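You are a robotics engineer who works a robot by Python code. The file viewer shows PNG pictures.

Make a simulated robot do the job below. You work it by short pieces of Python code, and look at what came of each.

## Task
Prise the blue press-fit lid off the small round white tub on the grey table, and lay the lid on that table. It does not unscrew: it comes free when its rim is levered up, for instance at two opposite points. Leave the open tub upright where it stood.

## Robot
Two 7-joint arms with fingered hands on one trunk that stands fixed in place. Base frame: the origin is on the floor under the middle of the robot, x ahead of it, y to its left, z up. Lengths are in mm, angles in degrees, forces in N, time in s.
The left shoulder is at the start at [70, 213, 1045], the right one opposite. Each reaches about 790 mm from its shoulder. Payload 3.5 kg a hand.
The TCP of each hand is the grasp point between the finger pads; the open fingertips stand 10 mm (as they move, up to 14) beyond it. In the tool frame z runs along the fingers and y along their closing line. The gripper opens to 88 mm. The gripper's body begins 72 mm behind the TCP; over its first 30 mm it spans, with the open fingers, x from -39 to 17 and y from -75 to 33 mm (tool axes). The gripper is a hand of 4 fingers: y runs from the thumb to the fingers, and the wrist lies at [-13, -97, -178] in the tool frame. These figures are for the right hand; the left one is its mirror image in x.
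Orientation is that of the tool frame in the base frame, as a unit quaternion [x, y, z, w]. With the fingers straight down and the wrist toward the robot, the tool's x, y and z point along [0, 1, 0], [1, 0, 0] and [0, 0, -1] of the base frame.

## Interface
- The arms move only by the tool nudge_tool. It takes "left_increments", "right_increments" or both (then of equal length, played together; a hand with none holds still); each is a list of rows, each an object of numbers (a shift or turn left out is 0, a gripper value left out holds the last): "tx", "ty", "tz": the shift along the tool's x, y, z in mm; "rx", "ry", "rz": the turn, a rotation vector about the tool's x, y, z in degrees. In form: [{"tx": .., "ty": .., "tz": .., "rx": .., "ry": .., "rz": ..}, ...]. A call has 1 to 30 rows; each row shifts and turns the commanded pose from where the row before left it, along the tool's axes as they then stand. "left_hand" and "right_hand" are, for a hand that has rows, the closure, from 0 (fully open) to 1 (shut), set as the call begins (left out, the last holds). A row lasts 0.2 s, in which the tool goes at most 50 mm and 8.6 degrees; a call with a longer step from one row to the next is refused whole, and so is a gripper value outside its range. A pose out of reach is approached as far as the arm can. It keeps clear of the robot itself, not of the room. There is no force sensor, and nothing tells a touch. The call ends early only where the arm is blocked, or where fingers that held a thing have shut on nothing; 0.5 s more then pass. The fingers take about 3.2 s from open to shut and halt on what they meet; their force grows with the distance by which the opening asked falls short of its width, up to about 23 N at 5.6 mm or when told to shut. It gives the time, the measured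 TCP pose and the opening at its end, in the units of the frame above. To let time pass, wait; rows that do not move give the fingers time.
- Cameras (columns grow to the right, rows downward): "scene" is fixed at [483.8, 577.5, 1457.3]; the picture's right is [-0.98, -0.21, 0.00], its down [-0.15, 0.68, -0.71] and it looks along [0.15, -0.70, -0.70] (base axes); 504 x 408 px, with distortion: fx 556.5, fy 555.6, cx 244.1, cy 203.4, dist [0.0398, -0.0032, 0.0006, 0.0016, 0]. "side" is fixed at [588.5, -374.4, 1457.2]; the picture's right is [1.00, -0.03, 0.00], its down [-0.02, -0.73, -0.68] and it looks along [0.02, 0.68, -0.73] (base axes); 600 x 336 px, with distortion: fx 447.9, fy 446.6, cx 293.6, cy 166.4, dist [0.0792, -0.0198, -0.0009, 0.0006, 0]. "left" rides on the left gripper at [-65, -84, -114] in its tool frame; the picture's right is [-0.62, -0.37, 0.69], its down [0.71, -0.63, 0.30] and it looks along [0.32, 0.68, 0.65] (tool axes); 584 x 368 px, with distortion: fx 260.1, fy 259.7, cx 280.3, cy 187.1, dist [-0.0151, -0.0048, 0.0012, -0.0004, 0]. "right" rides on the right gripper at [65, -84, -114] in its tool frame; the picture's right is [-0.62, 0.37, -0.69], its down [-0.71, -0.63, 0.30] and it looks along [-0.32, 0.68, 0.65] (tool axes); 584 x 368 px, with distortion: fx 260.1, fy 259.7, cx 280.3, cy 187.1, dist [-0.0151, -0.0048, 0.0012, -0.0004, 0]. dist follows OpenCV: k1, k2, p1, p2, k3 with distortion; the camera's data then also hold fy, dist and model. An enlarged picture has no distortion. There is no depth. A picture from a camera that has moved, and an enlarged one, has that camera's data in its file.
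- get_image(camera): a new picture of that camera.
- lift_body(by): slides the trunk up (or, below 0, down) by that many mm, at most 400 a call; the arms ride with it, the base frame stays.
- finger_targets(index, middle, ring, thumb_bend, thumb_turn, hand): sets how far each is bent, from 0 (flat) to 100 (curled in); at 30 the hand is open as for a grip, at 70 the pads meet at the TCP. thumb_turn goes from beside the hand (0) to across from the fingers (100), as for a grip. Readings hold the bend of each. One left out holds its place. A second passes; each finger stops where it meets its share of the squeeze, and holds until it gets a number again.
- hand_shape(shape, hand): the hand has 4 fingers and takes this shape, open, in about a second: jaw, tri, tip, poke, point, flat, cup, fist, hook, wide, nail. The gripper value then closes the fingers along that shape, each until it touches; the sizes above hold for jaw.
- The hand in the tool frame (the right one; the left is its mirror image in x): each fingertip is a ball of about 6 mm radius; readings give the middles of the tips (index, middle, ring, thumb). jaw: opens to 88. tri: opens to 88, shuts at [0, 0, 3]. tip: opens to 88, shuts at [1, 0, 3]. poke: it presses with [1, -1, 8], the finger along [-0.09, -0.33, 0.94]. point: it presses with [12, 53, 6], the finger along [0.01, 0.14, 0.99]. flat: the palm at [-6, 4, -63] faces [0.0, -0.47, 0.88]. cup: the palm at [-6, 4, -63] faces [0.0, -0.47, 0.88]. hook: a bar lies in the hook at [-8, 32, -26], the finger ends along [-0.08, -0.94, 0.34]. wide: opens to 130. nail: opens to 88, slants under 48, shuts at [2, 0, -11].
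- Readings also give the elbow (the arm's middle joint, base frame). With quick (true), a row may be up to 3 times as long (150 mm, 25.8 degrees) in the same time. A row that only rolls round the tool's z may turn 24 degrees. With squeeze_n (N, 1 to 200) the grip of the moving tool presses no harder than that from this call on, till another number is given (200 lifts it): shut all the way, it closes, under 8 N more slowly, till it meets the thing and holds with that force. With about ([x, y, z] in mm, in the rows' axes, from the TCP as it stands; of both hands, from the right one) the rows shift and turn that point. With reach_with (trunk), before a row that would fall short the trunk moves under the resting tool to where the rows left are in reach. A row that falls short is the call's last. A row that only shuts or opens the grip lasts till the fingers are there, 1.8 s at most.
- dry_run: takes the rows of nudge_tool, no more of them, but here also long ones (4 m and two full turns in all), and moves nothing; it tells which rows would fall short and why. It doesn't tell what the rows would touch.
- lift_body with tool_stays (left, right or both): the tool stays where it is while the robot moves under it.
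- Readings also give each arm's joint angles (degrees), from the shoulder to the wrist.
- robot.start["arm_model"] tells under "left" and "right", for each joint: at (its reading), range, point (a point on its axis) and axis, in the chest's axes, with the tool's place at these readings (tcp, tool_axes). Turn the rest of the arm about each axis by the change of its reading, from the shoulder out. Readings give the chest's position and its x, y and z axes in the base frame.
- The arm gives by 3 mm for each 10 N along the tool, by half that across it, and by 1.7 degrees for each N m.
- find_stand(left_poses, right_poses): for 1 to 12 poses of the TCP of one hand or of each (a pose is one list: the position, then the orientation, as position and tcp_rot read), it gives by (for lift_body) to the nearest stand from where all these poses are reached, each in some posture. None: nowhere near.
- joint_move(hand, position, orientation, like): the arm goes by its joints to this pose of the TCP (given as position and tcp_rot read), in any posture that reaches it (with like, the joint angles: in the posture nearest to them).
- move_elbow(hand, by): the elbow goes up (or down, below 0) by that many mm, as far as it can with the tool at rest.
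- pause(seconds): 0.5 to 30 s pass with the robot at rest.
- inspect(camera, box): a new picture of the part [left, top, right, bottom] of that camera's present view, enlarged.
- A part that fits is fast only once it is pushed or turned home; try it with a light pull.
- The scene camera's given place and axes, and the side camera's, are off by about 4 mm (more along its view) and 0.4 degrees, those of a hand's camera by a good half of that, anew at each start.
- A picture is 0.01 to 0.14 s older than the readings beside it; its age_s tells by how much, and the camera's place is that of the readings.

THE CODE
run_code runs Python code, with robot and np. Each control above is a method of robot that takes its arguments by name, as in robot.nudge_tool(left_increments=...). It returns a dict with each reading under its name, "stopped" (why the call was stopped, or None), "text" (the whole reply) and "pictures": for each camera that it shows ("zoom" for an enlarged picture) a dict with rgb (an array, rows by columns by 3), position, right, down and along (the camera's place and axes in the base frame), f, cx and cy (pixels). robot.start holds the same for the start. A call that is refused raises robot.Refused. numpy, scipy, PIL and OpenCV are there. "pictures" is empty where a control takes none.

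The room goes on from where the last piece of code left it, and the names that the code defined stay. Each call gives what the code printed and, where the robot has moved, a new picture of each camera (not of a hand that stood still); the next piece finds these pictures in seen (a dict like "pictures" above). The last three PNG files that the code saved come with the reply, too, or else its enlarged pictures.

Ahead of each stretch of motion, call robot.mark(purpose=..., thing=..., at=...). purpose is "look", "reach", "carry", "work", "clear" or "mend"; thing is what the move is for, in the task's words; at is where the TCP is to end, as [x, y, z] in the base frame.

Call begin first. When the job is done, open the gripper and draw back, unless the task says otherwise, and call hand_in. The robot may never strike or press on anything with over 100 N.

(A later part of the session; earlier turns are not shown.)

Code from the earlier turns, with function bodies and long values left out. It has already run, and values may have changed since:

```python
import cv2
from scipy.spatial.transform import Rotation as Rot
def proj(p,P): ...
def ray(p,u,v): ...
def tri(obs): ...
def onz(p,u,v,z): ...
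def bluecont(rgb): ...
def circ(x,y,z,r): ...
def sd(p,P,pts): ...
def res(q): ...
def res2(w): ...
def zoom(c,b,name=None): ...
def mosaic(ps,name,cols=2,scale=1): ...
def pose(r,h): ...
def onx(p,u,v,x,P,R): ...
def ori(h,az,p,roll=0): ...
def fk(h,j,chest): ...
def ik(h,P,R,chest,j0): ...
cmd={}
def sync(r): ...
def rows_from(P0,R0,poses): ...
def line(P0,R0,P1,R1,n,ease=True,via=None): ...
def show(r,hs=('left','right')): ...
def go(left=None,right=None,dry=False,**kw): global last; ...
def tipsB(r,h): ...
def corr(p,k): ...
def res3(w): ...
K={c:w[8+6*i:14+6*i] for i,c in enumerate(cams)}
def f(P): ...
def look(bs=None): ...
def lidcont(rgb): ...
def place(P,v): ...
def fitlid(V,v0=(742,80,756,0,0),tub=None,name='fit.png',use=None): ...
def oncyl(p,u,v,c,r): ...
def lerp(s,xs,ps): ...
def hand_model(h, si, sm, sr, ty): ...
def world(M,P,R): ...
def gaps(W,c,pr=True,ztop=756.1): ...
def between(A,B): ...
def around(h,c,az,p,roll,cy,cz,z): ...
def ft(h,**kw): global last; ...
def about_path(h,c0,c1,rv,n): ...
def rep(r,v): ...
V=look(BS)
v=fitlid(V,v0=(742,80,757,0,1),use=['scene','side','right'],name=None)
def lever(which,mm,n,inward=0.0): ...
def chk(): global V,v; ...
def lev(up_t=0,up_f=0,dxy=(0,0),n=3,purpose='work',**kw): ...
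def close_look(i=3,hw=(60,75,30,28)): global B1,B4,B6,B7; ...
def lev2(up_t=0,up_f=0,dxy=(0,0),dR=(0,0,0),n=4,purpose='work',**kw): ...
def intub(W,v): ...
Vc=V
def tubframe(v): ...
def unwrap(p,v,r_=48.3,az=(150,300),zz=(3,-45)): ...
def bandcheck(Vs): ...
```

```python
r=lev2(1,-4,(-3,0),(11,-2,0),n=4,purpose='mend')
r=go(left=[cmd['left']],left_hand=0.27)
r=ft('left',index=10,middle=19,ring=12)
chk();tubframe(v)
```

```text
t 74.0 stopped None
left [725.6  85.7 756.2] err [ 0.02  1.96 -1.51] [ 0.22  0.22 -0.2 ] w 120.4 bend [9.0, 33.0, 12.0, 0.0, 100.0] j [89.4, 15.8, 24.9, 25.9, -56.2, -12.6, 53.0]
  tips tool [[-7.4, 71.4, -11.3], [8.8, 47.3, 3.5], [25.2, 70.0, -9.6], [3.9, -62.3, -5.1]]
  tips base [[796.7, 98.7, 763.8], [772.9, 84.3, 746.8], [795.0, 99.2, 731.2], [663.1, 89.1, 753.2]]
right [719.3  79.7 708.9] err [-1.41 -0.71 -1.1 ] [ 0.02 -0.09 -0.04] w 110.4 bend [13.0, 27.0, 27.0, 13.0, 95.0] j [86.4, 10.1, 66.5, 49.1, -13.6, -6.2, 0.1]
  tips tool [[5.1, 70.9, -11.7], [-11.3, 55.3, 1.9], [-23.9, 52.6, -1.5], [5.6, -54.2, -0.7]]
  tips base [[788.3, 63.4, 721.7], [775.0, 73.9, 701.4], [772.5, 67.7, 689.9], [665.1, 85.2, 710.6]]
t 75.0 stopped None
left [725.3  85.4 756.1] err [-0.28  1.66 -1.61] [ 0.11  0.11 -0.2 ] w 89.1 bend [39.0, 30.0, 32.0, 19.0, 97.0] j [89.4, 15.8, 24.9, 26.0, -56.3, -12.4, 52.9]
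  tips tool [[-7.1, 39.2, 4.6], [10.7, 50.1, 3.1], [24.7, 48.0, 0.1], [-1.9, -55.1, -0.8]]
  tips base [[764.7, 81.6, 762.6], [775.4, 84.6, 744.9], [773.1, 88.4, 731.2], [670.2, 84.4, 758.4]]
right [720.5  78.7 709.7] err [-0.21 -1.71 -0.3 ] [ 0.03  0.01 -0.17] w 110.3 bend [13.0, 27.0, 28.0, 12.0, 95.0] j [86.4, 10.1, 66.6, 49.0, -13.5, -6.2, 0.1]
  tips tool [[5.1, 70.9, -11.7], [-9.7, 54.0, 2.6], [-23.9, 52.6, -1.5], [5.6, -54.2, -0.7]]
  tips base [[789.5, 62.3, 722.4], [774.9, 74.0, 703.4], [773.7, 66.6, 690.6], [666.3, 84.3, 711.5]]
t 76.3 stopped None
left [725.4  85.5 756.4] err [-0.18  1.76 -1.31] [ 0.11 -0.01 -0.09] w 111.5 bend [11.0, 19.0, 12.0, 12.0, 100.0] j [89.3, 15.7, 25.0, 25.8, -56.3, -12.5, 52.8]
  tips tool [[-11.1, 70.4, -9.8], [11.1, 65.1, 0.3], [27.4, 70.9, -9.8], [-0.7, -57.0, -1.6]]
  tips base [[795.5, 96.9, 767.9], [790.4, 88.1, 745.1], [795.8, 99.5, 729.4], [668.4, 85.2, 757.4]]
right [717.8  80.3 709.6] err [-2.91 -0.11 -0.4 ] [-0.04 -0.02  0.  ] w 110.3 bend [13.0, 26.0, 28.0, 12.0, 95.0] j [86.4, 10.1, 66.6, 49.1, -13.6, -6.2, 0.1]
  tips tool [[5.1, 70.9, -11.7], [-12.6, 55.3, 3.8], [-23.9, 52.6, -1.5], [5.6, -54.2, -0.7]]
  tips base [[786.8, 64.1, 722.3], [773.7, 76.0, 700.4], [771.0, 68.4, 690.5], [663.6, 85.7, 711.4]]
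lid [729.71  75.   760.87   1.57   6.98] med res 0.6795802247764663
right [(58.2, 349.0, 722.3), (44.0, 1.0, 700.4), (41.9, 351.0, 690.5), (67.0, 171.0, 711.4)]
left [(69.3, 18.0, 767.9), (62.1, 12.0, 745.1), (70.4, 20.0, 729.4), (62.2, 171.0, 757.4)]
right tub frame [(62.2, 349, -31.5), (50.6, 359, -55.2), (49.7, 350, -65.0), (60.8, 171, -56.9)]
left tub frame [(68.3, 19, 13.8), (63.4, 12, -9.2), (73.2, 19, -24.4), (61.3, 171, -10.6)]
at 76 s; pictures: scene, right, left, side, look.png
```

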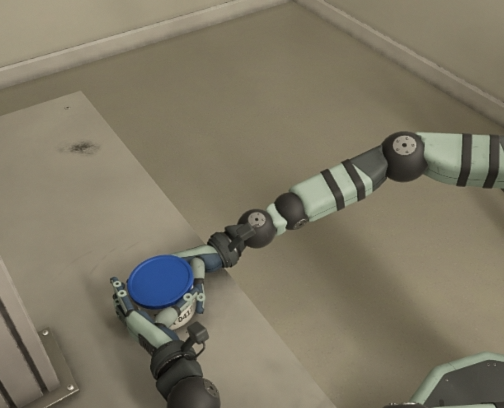

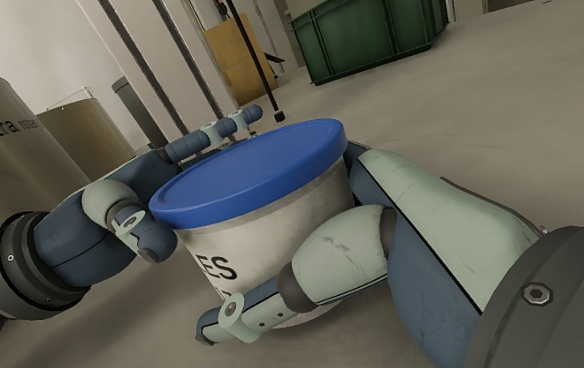

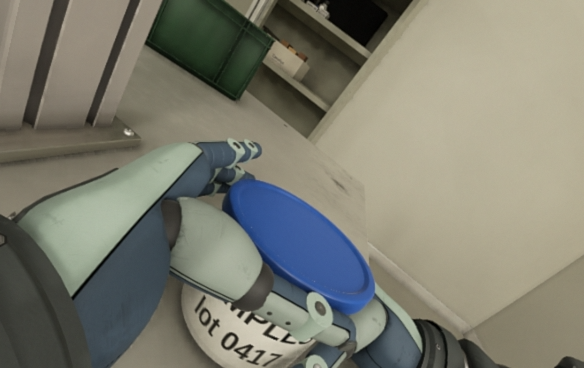

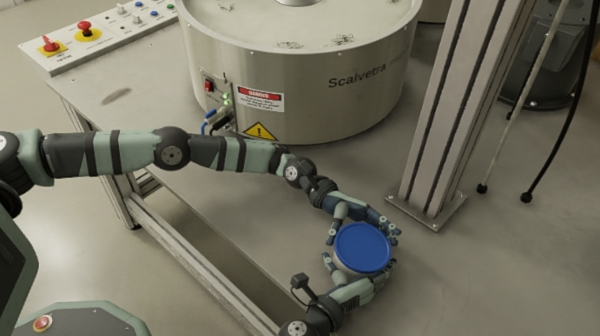

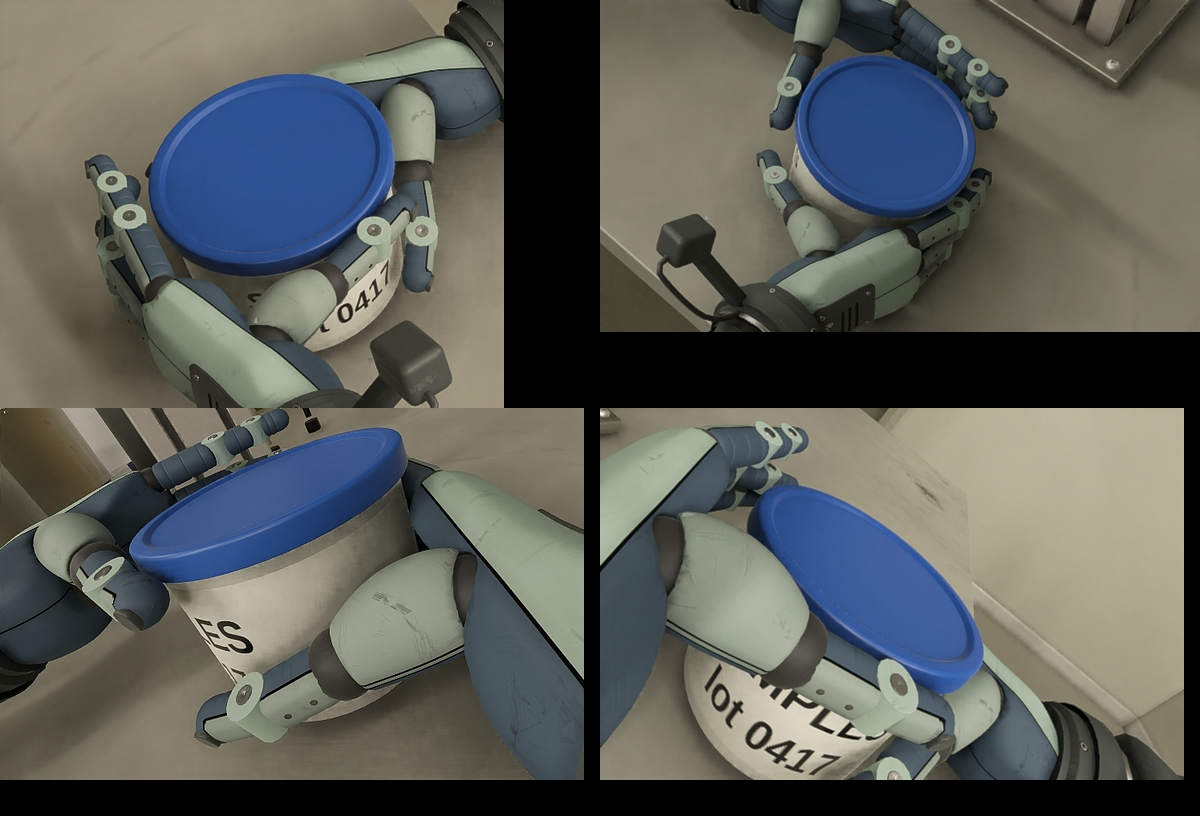

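```python
chk()
```

```text
lid [729.7   74.98 760.91   1.61   6.97] med res 0.6793275571682473
right [(58.2, 349.0, 722.3), (44.0, 1.0, 700.4), (41.9, 351.0, 690.5), (67.0, 171.0, 711.4)]
left [(69.4, 18.0, 767.9), (62.1, 12.0, 745.1), (70.5, 20.0, 729.4), (62.2, 171.0, 757.4)]
at 76 s; pictures: look.png
```

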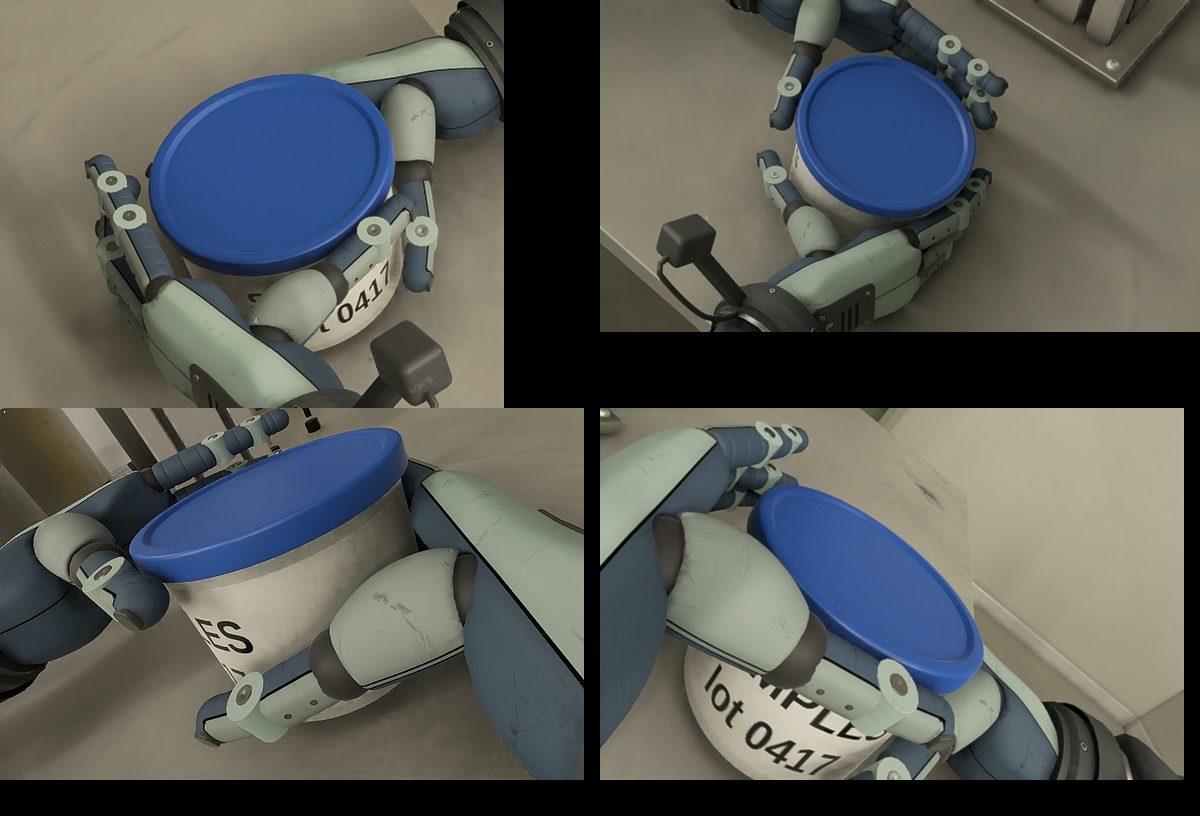

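```python
print(last['text'][:1500])
c=np.array([721.,77.])
P,R=around('left',c,-88,4,-4.7,6,0,756);print(P,cmd['left'][0])
gaps(world(hand_model('left',1,.75,1,-51),P,R),c)
print()
P2,R2=around('right',c,85,14,4,3.5,1.5,709.5);print(P2,cmd['right'][0],pose(last,'right')[0])
gaps(world(hand_model('right',1,.2,.2,-54),P2,R2),c)
from PIL import Image
a=robot.get_image(camera='scene')['pictures']['scene']['rgb'];b=robot.get_image(camera='side')['pictures']['side']['rgb']
im=Image.new('RGB',(1104,408));im.paste(Image.fromarray(a),(0,0));im.paste(Image.fromarray(b),(504,0));im=im.resize((1656,612));im.save('all.png')
```

```text
t: 76.3
left_position: [725.4, 85.5, 756.4]
left_tcp_rot: [0.507, 0.526, -0.476, 0.49]
left_gripper_width: 111.5
left_shape: fingers
left_bend: [11.0, 19.0, 12.0, 12.0, 100.0]
left_fingertips: [[-11.1, 70.4, -9.8], [11.1, 65.1, 0.3], [27.4, 70.9, -9.8], [-0.7, -57.0, -1.6]]
left_joint angles: [89.3, 15.7, 25.0, 25.8, -56.3, -12.5, 52.8]
left_elbow: [357.4, 280.7, 817.9]
right_position: [717.8, 80.3, 709.6]
right_tcp_rot: [0.566, 0.548, 0.472, -0.395]
right_gripper_width: 110.3
right_shape: fingers
right_bend: [13.0, 26.0, 28.0, 12.0, 95.0]
right_fingertips: [[5.1, 70.9, -11.7], [-12.6, 55.3, 3.8], [-23.9, 52.6, -1.5], [5.6, -54.2, -0.7]]
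right_joint angles: [86.4, 10.1, 66.6, 49.1, -13.6, -6.2, 0.1]
right_elbow: [364.0, -237.3, 818.3]
trunk travel left (down, up): [-408.0, 432.0]
chest position: [3.8, 0.9, 846.3]
chest axes: [[1.0, 0.0, -0.0045], [0.0, 1.0, -0.0006], [0.0045, 0.0006, 1.0]]
[715.    76.79 756.  ] [725.58  83.74 757.71]
index   tub  12.6 az   30 z  758 | lid   5.6 az   33 elev  -12 | table  70.1
middle  tub   4.6 az    9 z  742 | lid   2.6 az    9 elev   35 | table  56.1
ring    tub  11.3 az   16 z  728 | lid  15.4 az   73 elev   43 | table  41.9
thumb   tub   8.4 az  170 z  761 | lid  -1.3 az  168 elev  -57 | table  73.7
thenar  tub   9.7 az  137 z  762 | lid   0.9 az  137 elev  -35 | table  69.1
palm    tub   6.9 az   94 z  733 | lid   4.1 az   93 elev    7 | table  41.2
flange  tub  63.3 az  120 z  757 | lid  59.4 az  120 elev   -1 | table  41.2
cam     tub 102.6 az  121 z  791 | lid  96.1 az  121 elev  -19 | table 101.0

[717.38  75.81 709.5 ] [720.71  80.41 710.  ] [717.8  80.3 709.6]
index   tub   7.5 az  296 z  732 | lid  10.1 az  289 elev   48 | table  36.3
middle  tub  -1.4 az  351 z  704 | lid  25.9 az  293 elev   63 | table  18.4
ring    tub   1.0 az  345 z  692 | lid  43.1 az  290 elev   69 | table   5.6
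thumb   tub   1.6 az  201 z  712 | lid  23.4 az  221 elev   75 | table  19.6
thenar  tub   3.2 az  221 z  717 | lid  16.7 az  235 elev   58 | table  27.8
palm    tub  11.5 az  267 z  712 | lid  28.0 az  267 elev   63 | table   7.5
flange  tub  63.4 az  238 z  724 | lid  61.7 az  238 elev   14 | table   8.0
cam     tub  86.6 az  226 z  781 | lid  80.4 az  224 elev  -19 | table  66.6
at 76 s; pictures: all.png
```

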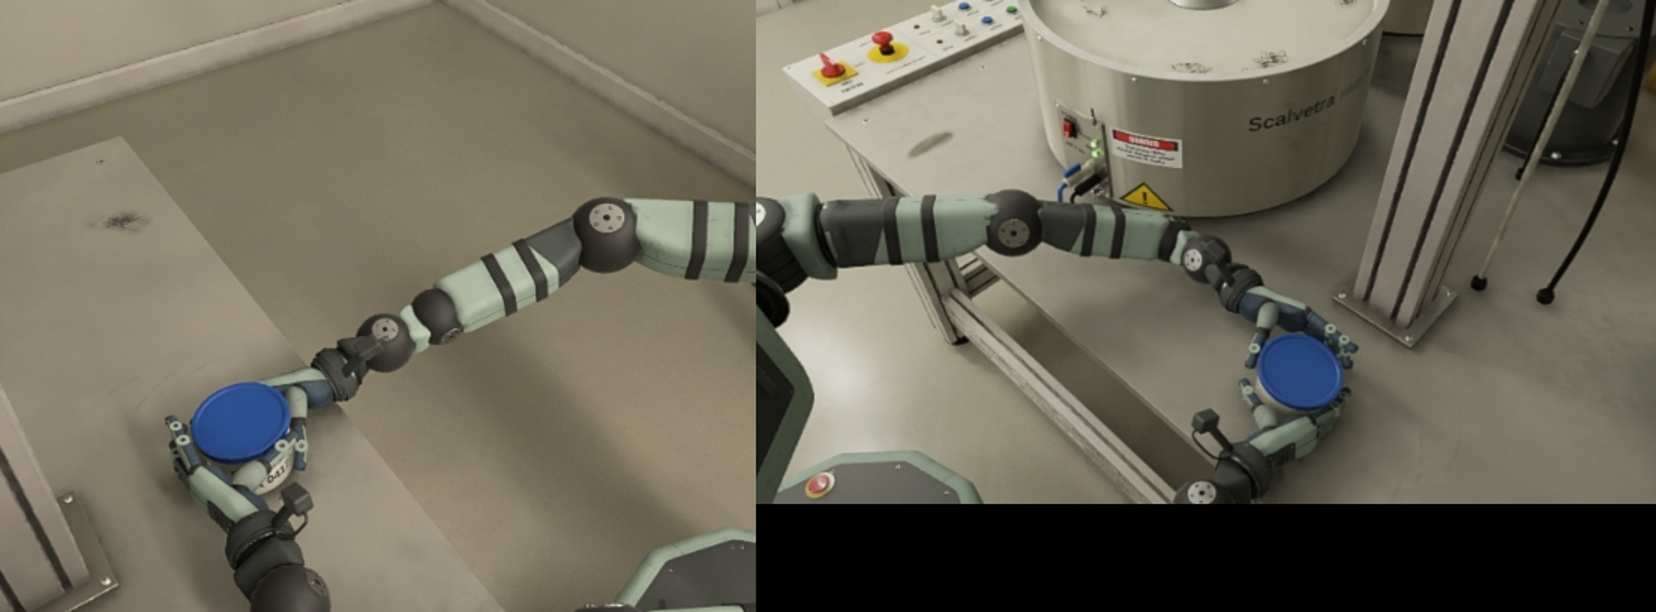

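```python
c=np.array([721.,77.])
PL,RL=around('left',c,-88,4,-4.7,6,0,756.5)
PR,RR=around('right',c,85,14,4,2.5,1.5,709.8)
pl=line(*cmd['left'],PL,RL,7,via=[709,81,756.5]);pr=line(*cmd['right'],PR,RR,7)
robot.mark(purpose='mend',thing='white tub',at=PL.tolist())
go(pl,pr);chk();print(cmd['right'][0],cmd['left'][0])
```

```text
t 78.5 stopped None
left [714.6  76.7 753.9] err [-0.4  -0.09 -2.6 ] [ 0.04 -0.01 -0.06] w 113.0 bend [10.0, 19.0, 11.0, 14.0, 100.0] j [98.1, 16.7, 18.1, 41.6, -54.8, -6.5, 52.4]
  tips tool [[-8.0, 71.5, -12.9], [9.2, 64.9, 0.0], [26.1, 70.8, -9.1], [-0.1, -55.0, -0.9]]
  tips base [[786.1, 91.4, 756.9], [778.5, 79.5, 739.4], [782.7, 89.9, 722.8], [659.8, 75.7, 758.6]]
right [717.9  76.3 708.2] err [-0.48  0.58 -1.6 ] [-0.04 -0.02  0.  ] w 110.4 bend [13.0, 27.0, 28.0, 12.0, 95.0] j [86.6, 11.1, 66.3, 50.4, -13.8, -5.9, 0.0]
  tips tool [[5.1, 70.9, -11.7], [-9.0, 54.2, 3.5], [-23.9, 52.6, -1.5], [5.6, -54.2, -0.7]]
  tips base [[786.9, 60.1, 720.9], [772.5, 72.7, 702.4], [771.1, 64.4, 689.1], [663.7, 81.7, 710.0]]
lid [722.31  73.12 756.74   0.94   1.39] med res 0.8456139201873177
right [(65.9, 349.0, 720.9), (50.2, 360.0, 702.4), (49.6, 350.0, 689.1), (59.2, 172.0, 710.0)]
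left [(66.4, 16.0, 756.9), (56.5, 7.0, 739.4), (62.7, 16.0, 722.8), (62.6, 178.0, 758.6)]
[718.38  75.72 709.8 ] [715.    76.79 756.5 ]
at 79 s; pictures: scene, right, left, side, look.png
```

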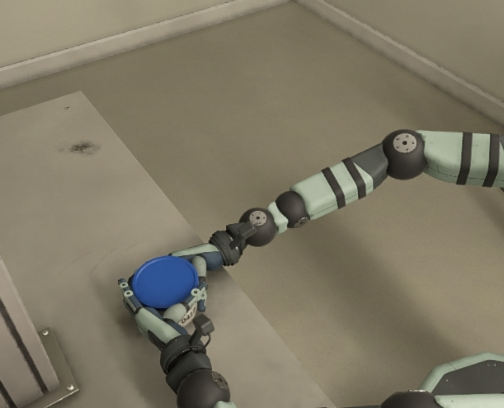

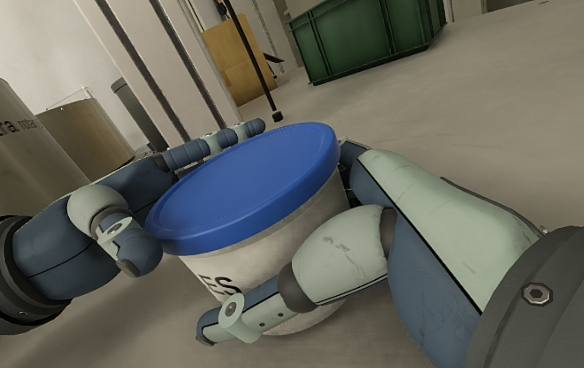

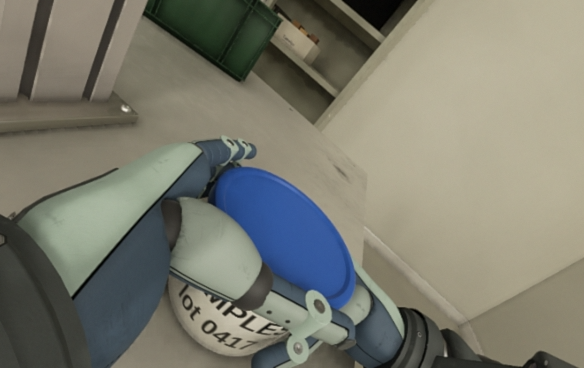

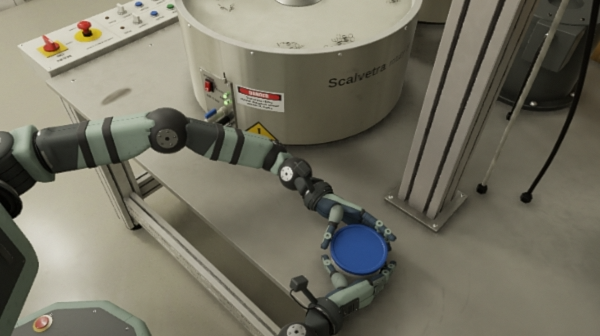

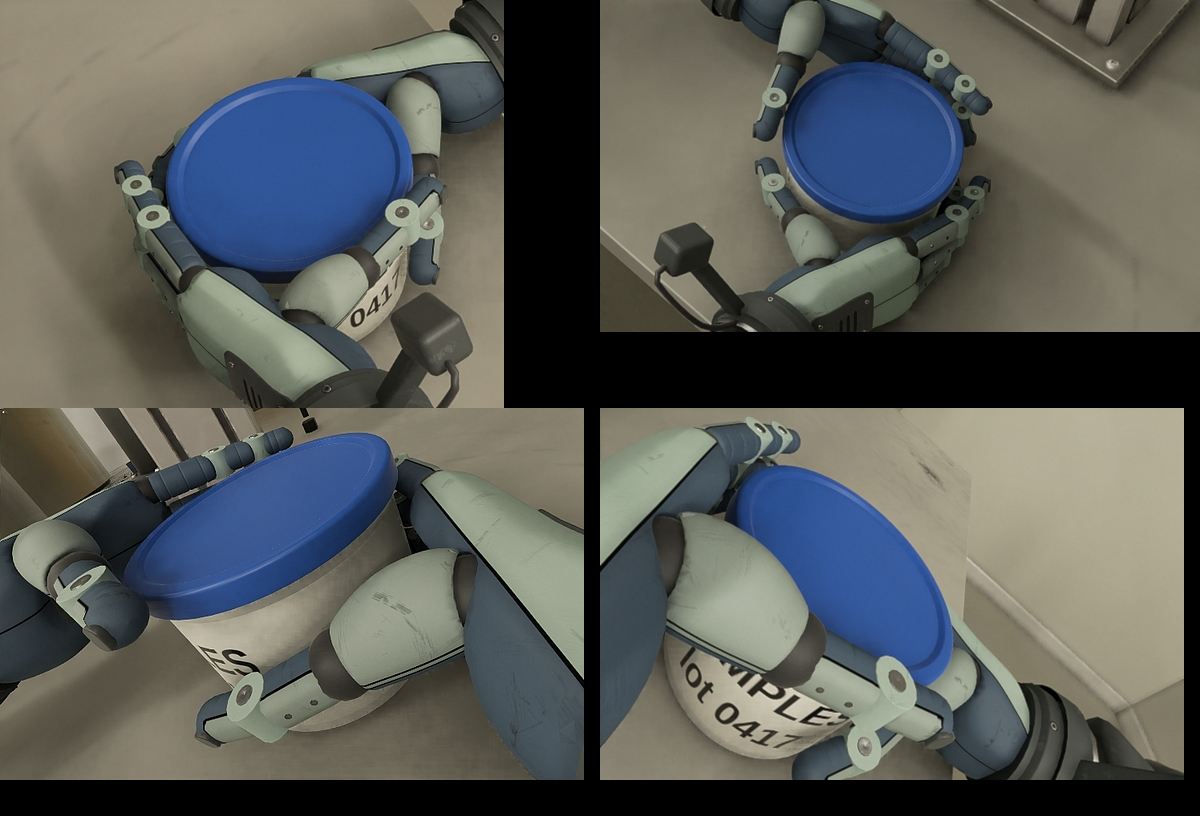

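```python
print(last['text'][-260:])
c=v[:2].copy()
gaps(world(hand_model('left',1,.75,1,-55),*pose(last,'left')),c,ztop=756.6);print()
PL,RL=around('left',c,-88,4,-5,3.5,0,757)
gaps(world(hand_model('left',1,.75,1,-55),PL,RL),c,ztop=756.6);print(PL,np.array(last['left_fingertips'])@RL.T+PL)
gaps(world(hand_model('right',1,.2,.2,-54),*pose(last,'right')),c,ztop=756.6)
close_look(3)
```

```text
rn about the tool's z of: [10.0, -60.0]
right joints allow a turn about the tool's z of: [60.0, -30.0]
trunk travel left (down, up): [-408.0, 432.0]
chest position: [3.8, 0.9, 846.3]
chest axes: [[1.0, 0.0, -0.0045], [0.0, 1.0, -0.0005], [0.0045, 0.0005, 1.0]]
index   tub  11.5 az   22 z  755 | lid   6.0 az   35 elev    0 | table  68.0
middle  tub   3.8 az   13 z  740 | lid   3.6 az   13 elev   52 | table  54.0
ring    tub  10.9 az   20 z  726 | lid  18.8 az   20 elev   60 | table  39.8
thumb   tub  10.2 az  157 z  759 | lid   2.0 az  155 elev  -18 | table  72.1
thenar  tub  11.0 az  135 z  760 | lid   3.4 az  135 elev  -15 | table  67.0
palm    tub  11.0 az   95 z  731 | lid   8.4 az   94 elev   12 | table  39.1
flange  tub  67.3 az  119 z  755 | lid  63.5 az  119 elev    0 | table  39.2
cam     tub 105.6 az  121 z  789 | lid  99.2 az  121 elev  -19 | table  99.0

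index   tub  14.8 az   29 z  759 | lid   7.5 az   52 elev  -27 | table  70.7
middle  tub   7.0 az    8 z  743 | lid   4.6 az    8 elev   27 | table  56.8
ring    tub  13.5 az   15 z  729 | lid  15.8 az   71 elev   41 | table  42.6
thumb   tub  10.0 az  157 z  763 | lid  -0.2 az  157 elev  -62 | table  75.5
thenar  tub   9.7 az  135 z  763 | lid  -0.0 az  135 elev  -44 | table  70.2
palm    tub   6.9 az   92 z  734 | lid   4.1 az   91 elev    5 | table  42.2
flange  tub  62.3 az  119 z  759 | lid  58.3 az  119 elev   -1 | table  42.5
cam     tub 102.0 az  120 z  792 | lid  95.2 az  120 elev  -20 | table 102.4
[718.82  72.99 757.  ] [[790.34  87.81 759.61]
 [782.61  75.86 742.2 ]
 [786.71  86.27 725.52]
 [664.04  71.97 761.96]]
index   tub   3.2 az  298 z  731 | lid   8.8 az  284 elev   59 | table  35.0
middle  tub  -2.6 az  356 z  703 | lid  25.6 az  289 elev   67 | table  17.1
ring    tub  -0.8 az  346 z  691 | lid  43.3 az  286 elev   71 | table   4.3
thumb   tub   0.9 az  200 z  712 | lid  24.7 az  217 elev   79 | table  18.3
thenar  tub   1.0 az  218 z  716 | lid  16.7 az  232 elev   64 | table  26.5
palm    tub   7.2 az  266 z  710 | lid  27.8 az  266 elev   69 | table   6.2
flange  tub  60.2 az  237 z  723 | lid  58.9 az  237 elev   15 | table   6.7
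cam     tub  83.7 az  225 z  780 | lid  77.5 az  223 elev  -18 | table  65.3
at 79 s; pictures: close.png
```

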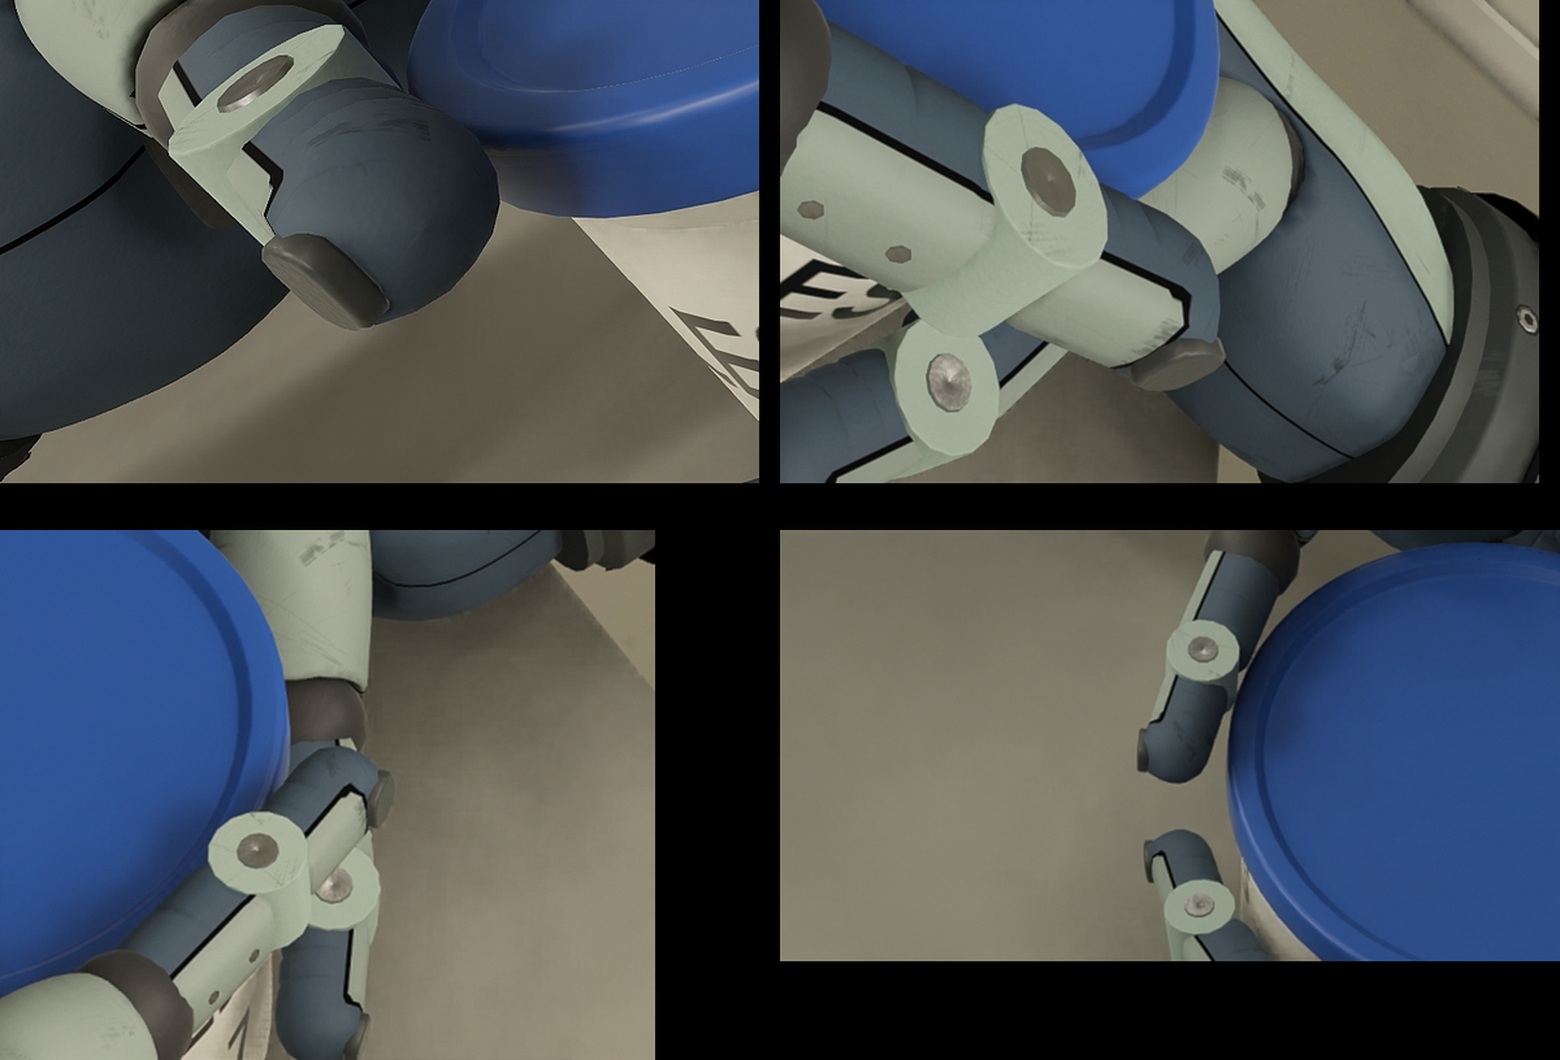

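```python
for h in('left','right'): cmd[h]=(pose(last,h)[0],cmd[h][1])
PL,RL=around('left',c,-88,4,-5.2,4,0,756.7)
PR=np.array([718.5,73,709.7])
robot.mark(purpose='reach',thing='rim of the blue lid',at=PL.tolist())
go(line(*cmd['left'],PL,RL,3,via=[715.5,75,757.5]),line(*cmd['right'],PR,cmd['right'][1],3))
ft('left',middle=45);chk();tubframe(v)
```

```text
t 79.5 stopped None
left [718.4  75.1 757.4] err [0.08 2.12 0.7 ] [-0.01  0.01  0.02] w 112.9 bend [10.0, 19.0, 11.0, 15.0, 100.0] j [97.4, 16.2, 19.0, 39.6, -54.1, -7.7, 53.7]
  tips tool [[-8.0, 71.5, -12.9], [9.2, 64.9, 0.0], [26.1, 70.8, -9.1], [-0.1, -55.0, -0.9]]
  tips base [[789.9, 89.9, 759.8], [782.1, 78.0, 742.4], [786.2, 88.4, 725.7], [663.6, 74.1, 762.6]]
right [720.8  72.1 711.3] err [ 2.3 -0.9  1.6] [-0.04 -0.02  0.  ] w 110.4 bend [13.0, 27.0, 28.0, 12.0, 95.0] j [86.9, 11.4, 66.3, 50.4, -13.8, -6.3, 0.1]
  tips tool [[5.1, 70.9, -11.7], [-9.0, 54.2, 3.5], [-23.9, 52.6, -1.5], [5.6, -54.2, -0.7]]
  tips base [[789.8, 55.9, 724.0], [775.4, 68.5, 705.5], [774.0, 60.2, 692.2], [666.6, 77.5, 713.1]]
t 80.8 stopped None
left [719.1  76.5 758.3] err [0.78 3.52 1.6 ] [-0.05 -0.4   0.18] w 112.2 bend [10.0, 32.0, 11.0, 11.0, 100.0] j [97.3, 16.2, 19.1, 39.2, -53.9, -7.5, 53.6]
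  tips tool [[-8.0, 71.5, -12.9], [10.9, 46.9, 3.6], [26.1, 70.8, -9.1], [-0.1, -55.0, -0.9]]
  tips base [[790.6, 91.5, 761.2], [765.0, 75.4, 743.3], [787.1, 90.0, 727.1], [664.3, 75.3, 763.1]]
right [717.1  71.9 711. ] err [-1.4 -1.1  1.3] [-0.09 -0.07  0.07] w 113.7 bend [13.0, 27.0, 28.0, 9.0, 95.0] j [86.9, 11.6, 66.3, 51.0, -13.9, -6.0, 0.0]
  tips tool [[5.1, 70.9, -11.7], [-9.0, 54.2, 3.5], [-23.9, 52.6, -1.5], [5.3, -58.4, -2.0]]
  tips base [[786.1, 55.8, 723.8], [771.7, 68.4, 705.3], [770.4, 60.0, 692.0], [658.6, 76.3, 712.5]]
lid [714.48  70.91 758.6    1.6   -1.84] med res 1.1270672385908038
right [(73.2, 348.0, 723.8), (57.3, 357.0, 705.3), (56.9, 349.0, 692.0), (56.1, 174.0, 712.5)]
left [(78.8, 15.0, 761.2), (50.7, 5.0, 743.3), (75.0, 15.0, 727.1), (50.4, 175.0, 763.1)]
right tub frame [(72.0, 347, -37.2), (55.2, 356, -55.5), (54.6, 346, -68.5), (57.9, 176, -43.9)]
left tub frame [(78.9, 15, -1.1), (50.0, 5, -17.5), (73.5, 14, -35.0), (50.2, 175, 6.4)]
at 81 s; pictures: scene, right, left, side, look.png
```

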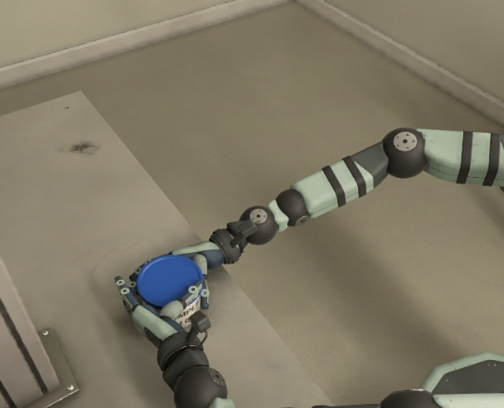

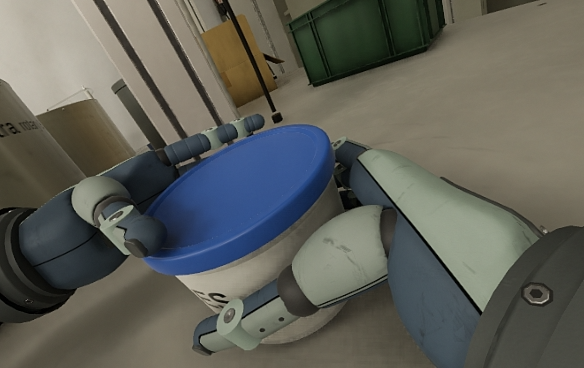

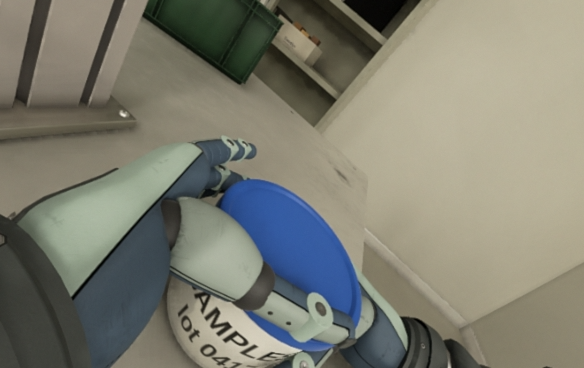

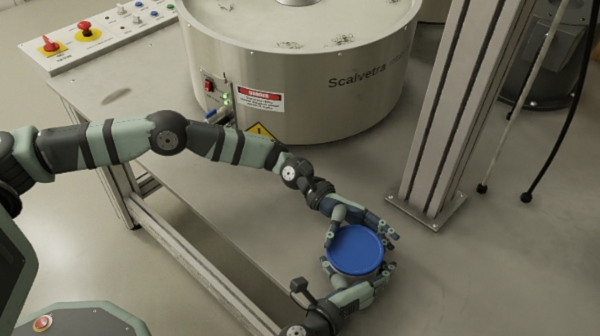

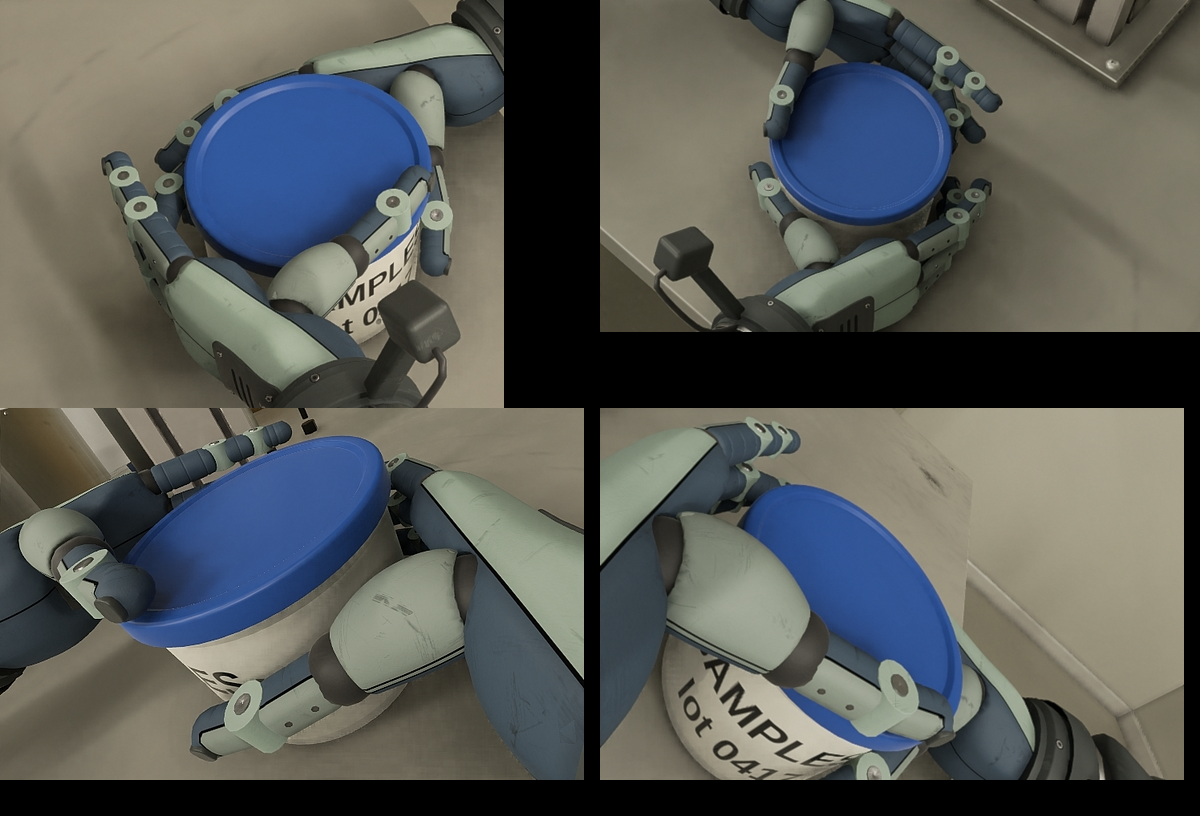

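```python
robot.mark(purpose='mend',thing='rim of the blue lid',at=cmd['left'][0].tolist())
ft('left',middle=22);chk();tubframe(v)
```

```text
t 81.8 stopped None
left [717.4  74.5 757.3] err [-0.92  1.52  0.6 ] [ 0.04  0.07 -0.15] w 113.0 bend [10.0, 21.0, 11.0, 14.0, 100.0] j [97.4, 16.2, 19.0, 39.6, -54.1, -7.8, 53.7]
  tips tool [[-8.0, 71.5, -12.9], [11.0, 61.9, 1.9], [26.1, 70.8, -9.1], [-1.0, -55.5, -0.7]]
  tips base [[789.0, 89.1, 759.6], [778.0, 75.3, 740.6], [785.2, 87.6, 725.5], [662.2, 73.3, 763.4]]
right [717.8  73.2 711.6] err [-0.7  0.2  1.9] [-0.04 -0.02  0.  ] w 110.8 bend [13.0, 27.0, 28.0, 12.0, 95.0] j [86.8, 11.4, 66.3, 50.4, -13.8, -6.3, 0.1]
  tips tool [[5.1, 70.9, -11.7], [-9.0, 54.2, 3.5], [-23.9, 52.6, -1.5], [4.7, -54.8, 0.4]]
  tips base [[786.8, 57.0, 724.3], [772.4, 69.6, 705.8], [771.0, 61.3, 692.5], [663.2, 79.5, 712.2]]
lid [719.76  74.57 756.45   0.52   0.49] med res 0.769371468257174
right [(69.3, 345.0, 724.3), (52.9, 355.0, 705.8), (53.0, 345.0, 692.5), (56.8, 175.0, 712.2)]
left [(70.7, 12.0, 759.6), (58.3, 1.0, 740.6), (66.7, 11.0, 725.5), (57.5, 181.0, 763.4)]
right tub frame [(69.4, 345, -31.9), (52.9, 354, -50.6), (53.1, 345, -63.8), (56.8, 175, -44.3)]
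left tub frame [(70.7, 12, 3.0), (58.3, 1, -15.9), (66.7, 11, -31.1), (57.5, 181, 7.0)]
at 82 s; pictures: scene, right, side, look.png
```

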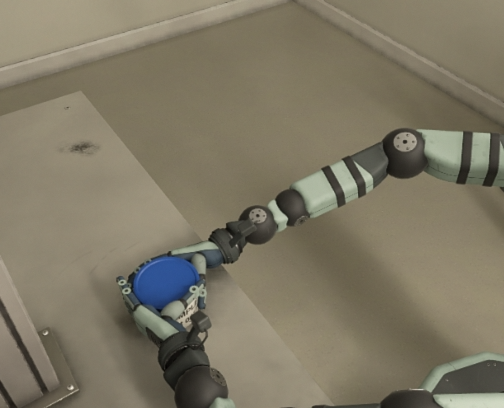

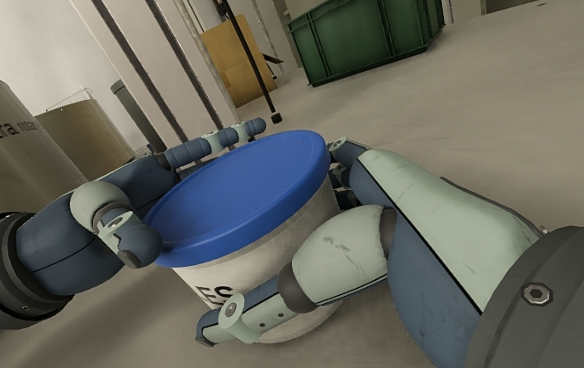

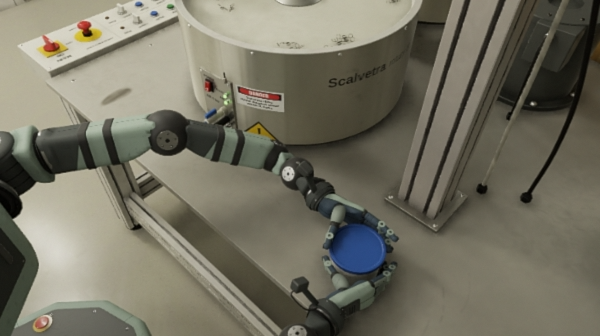

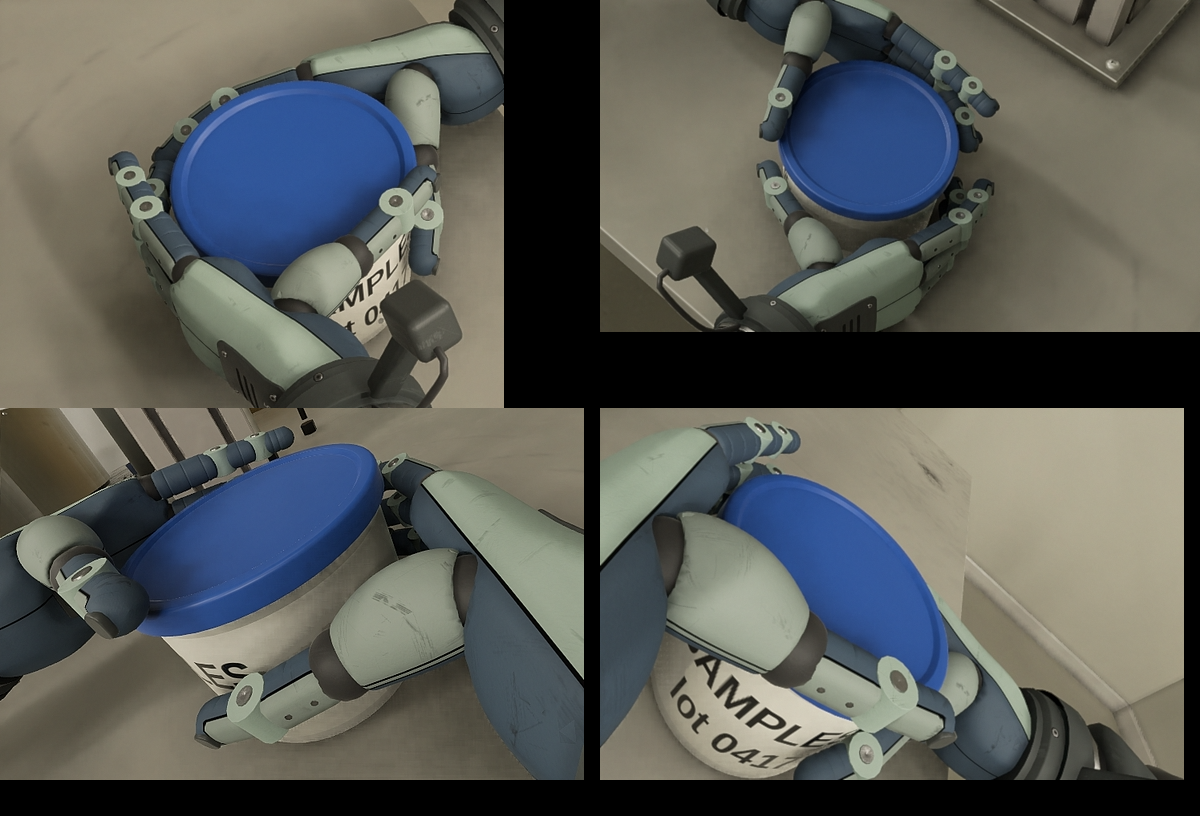

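```python
lev2(-3.3,-0.5,(-3,0.3),(-2.5,0,-1.5),n=3,purpose='reach');chk();tubframe(v)
gaps(world(hand_model('left',1,.6,1,-55),*pose(last,'left')),v[:2],ztop=756.6);close_look(3)
```

```text
t 82.8 stopped None
left [715.6  76.7 755.9] err [0.66 3.43 1.15] [ 0.27  0.31 -0.2 ] w 112.6 bend [10.0, 22.0, 11.0, 14.0, 100.0] j [97.9, 16.3, 18.4, 40.9, -54.5, -6.6, 52.3]
  tips tool [[-8.0, 71.5, -12.9], [10.8, 61.6, 2.4], [26.1, 70.8, -9.1], [-0.5, -54.7, -0.8]]
  tips base [[787.1, 91.2, 759.7], [776.3, 77.0, 740.6], [784.0, 89.9, 725.5], [661.1, 75.7, 760.4]]
right [716.   73.4 710.9] err [0.  0.4 2.7] [-0.04 -0.02  0.  ] w 110.7 bend [13.0, 27.0, 28.0, 12.0, 95.0] j [87.0, 12.0, 66.1, 52.0, -13.9, -5.3, -0.1]
  tips tool [[5.1, 70.9, -11.7], [-9.0, 54.2, 3.5], [-23.9, 52.6, -1.5], [4.7, -54.8, 0.4]]
  tips base [[785.0, 57.2, 723.6], [770.6, 69.8, 705.1], [769.2, 61.5, 691.8], [661.4, 79.7, 711.5]]
lid [717.91  75.22 757.13  -0.35  -0.99] med res 0.908594156181523
right [(69.5, 345.0, 723.6), (53.0, 354.0, 705.1), (53.1, 345.0, 691.8), (56.7, 175.0, 711.5)]
left [(71.1, 13.0, 759.7), (58.4, 2.0, 740.6), (67.7, 13.0, 725.5), (56.8, 179.0, 760.4)]
right tub frame [(68.6, 345, -35.3), (51.6, 354, -53.4), (51.4, 345, -66.7), (57.9, 175, -44.1)]
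left tub frame [(71.1, 13, 0.8), (57.9, 2, -18.1), (66.9, 13, -33.2), (56.7, 180, 4.7)]
index   tub  16.3 az   29 z  759 | lid   9.1 az   54 elev  -25 | table  70.7
middle  tub   5.3 az    8 z  743 | lid   3.1 az    8 elev   32 | table  56.8
ring    tub  15.6 az   16 z  729 | lid  17.6 az   70 elev   39 | table  42.6
thumb   tub   8.2 az  162 z  761 | lid  -1.9 az  162 elev  -55 | table  73.6
thenar  tub   8.6 az  133 z  762 | lid  -0.7 az  133 elev  -36 | table  68.9
palm    tub   8.6 az   90 z  733 | lid   5.8 az   89 elev    7 | table  41.4
flange  tub  63.0 az  118 z  757 | lid  59.1 az  118 elev   -0 | table  41.0
cam     tub 102.2 az  119 z  791 | lid  95.6 az  119 elev  -19 | table 100.8
at 83 s; pictures: scene, right, side, look.png, close.png
```

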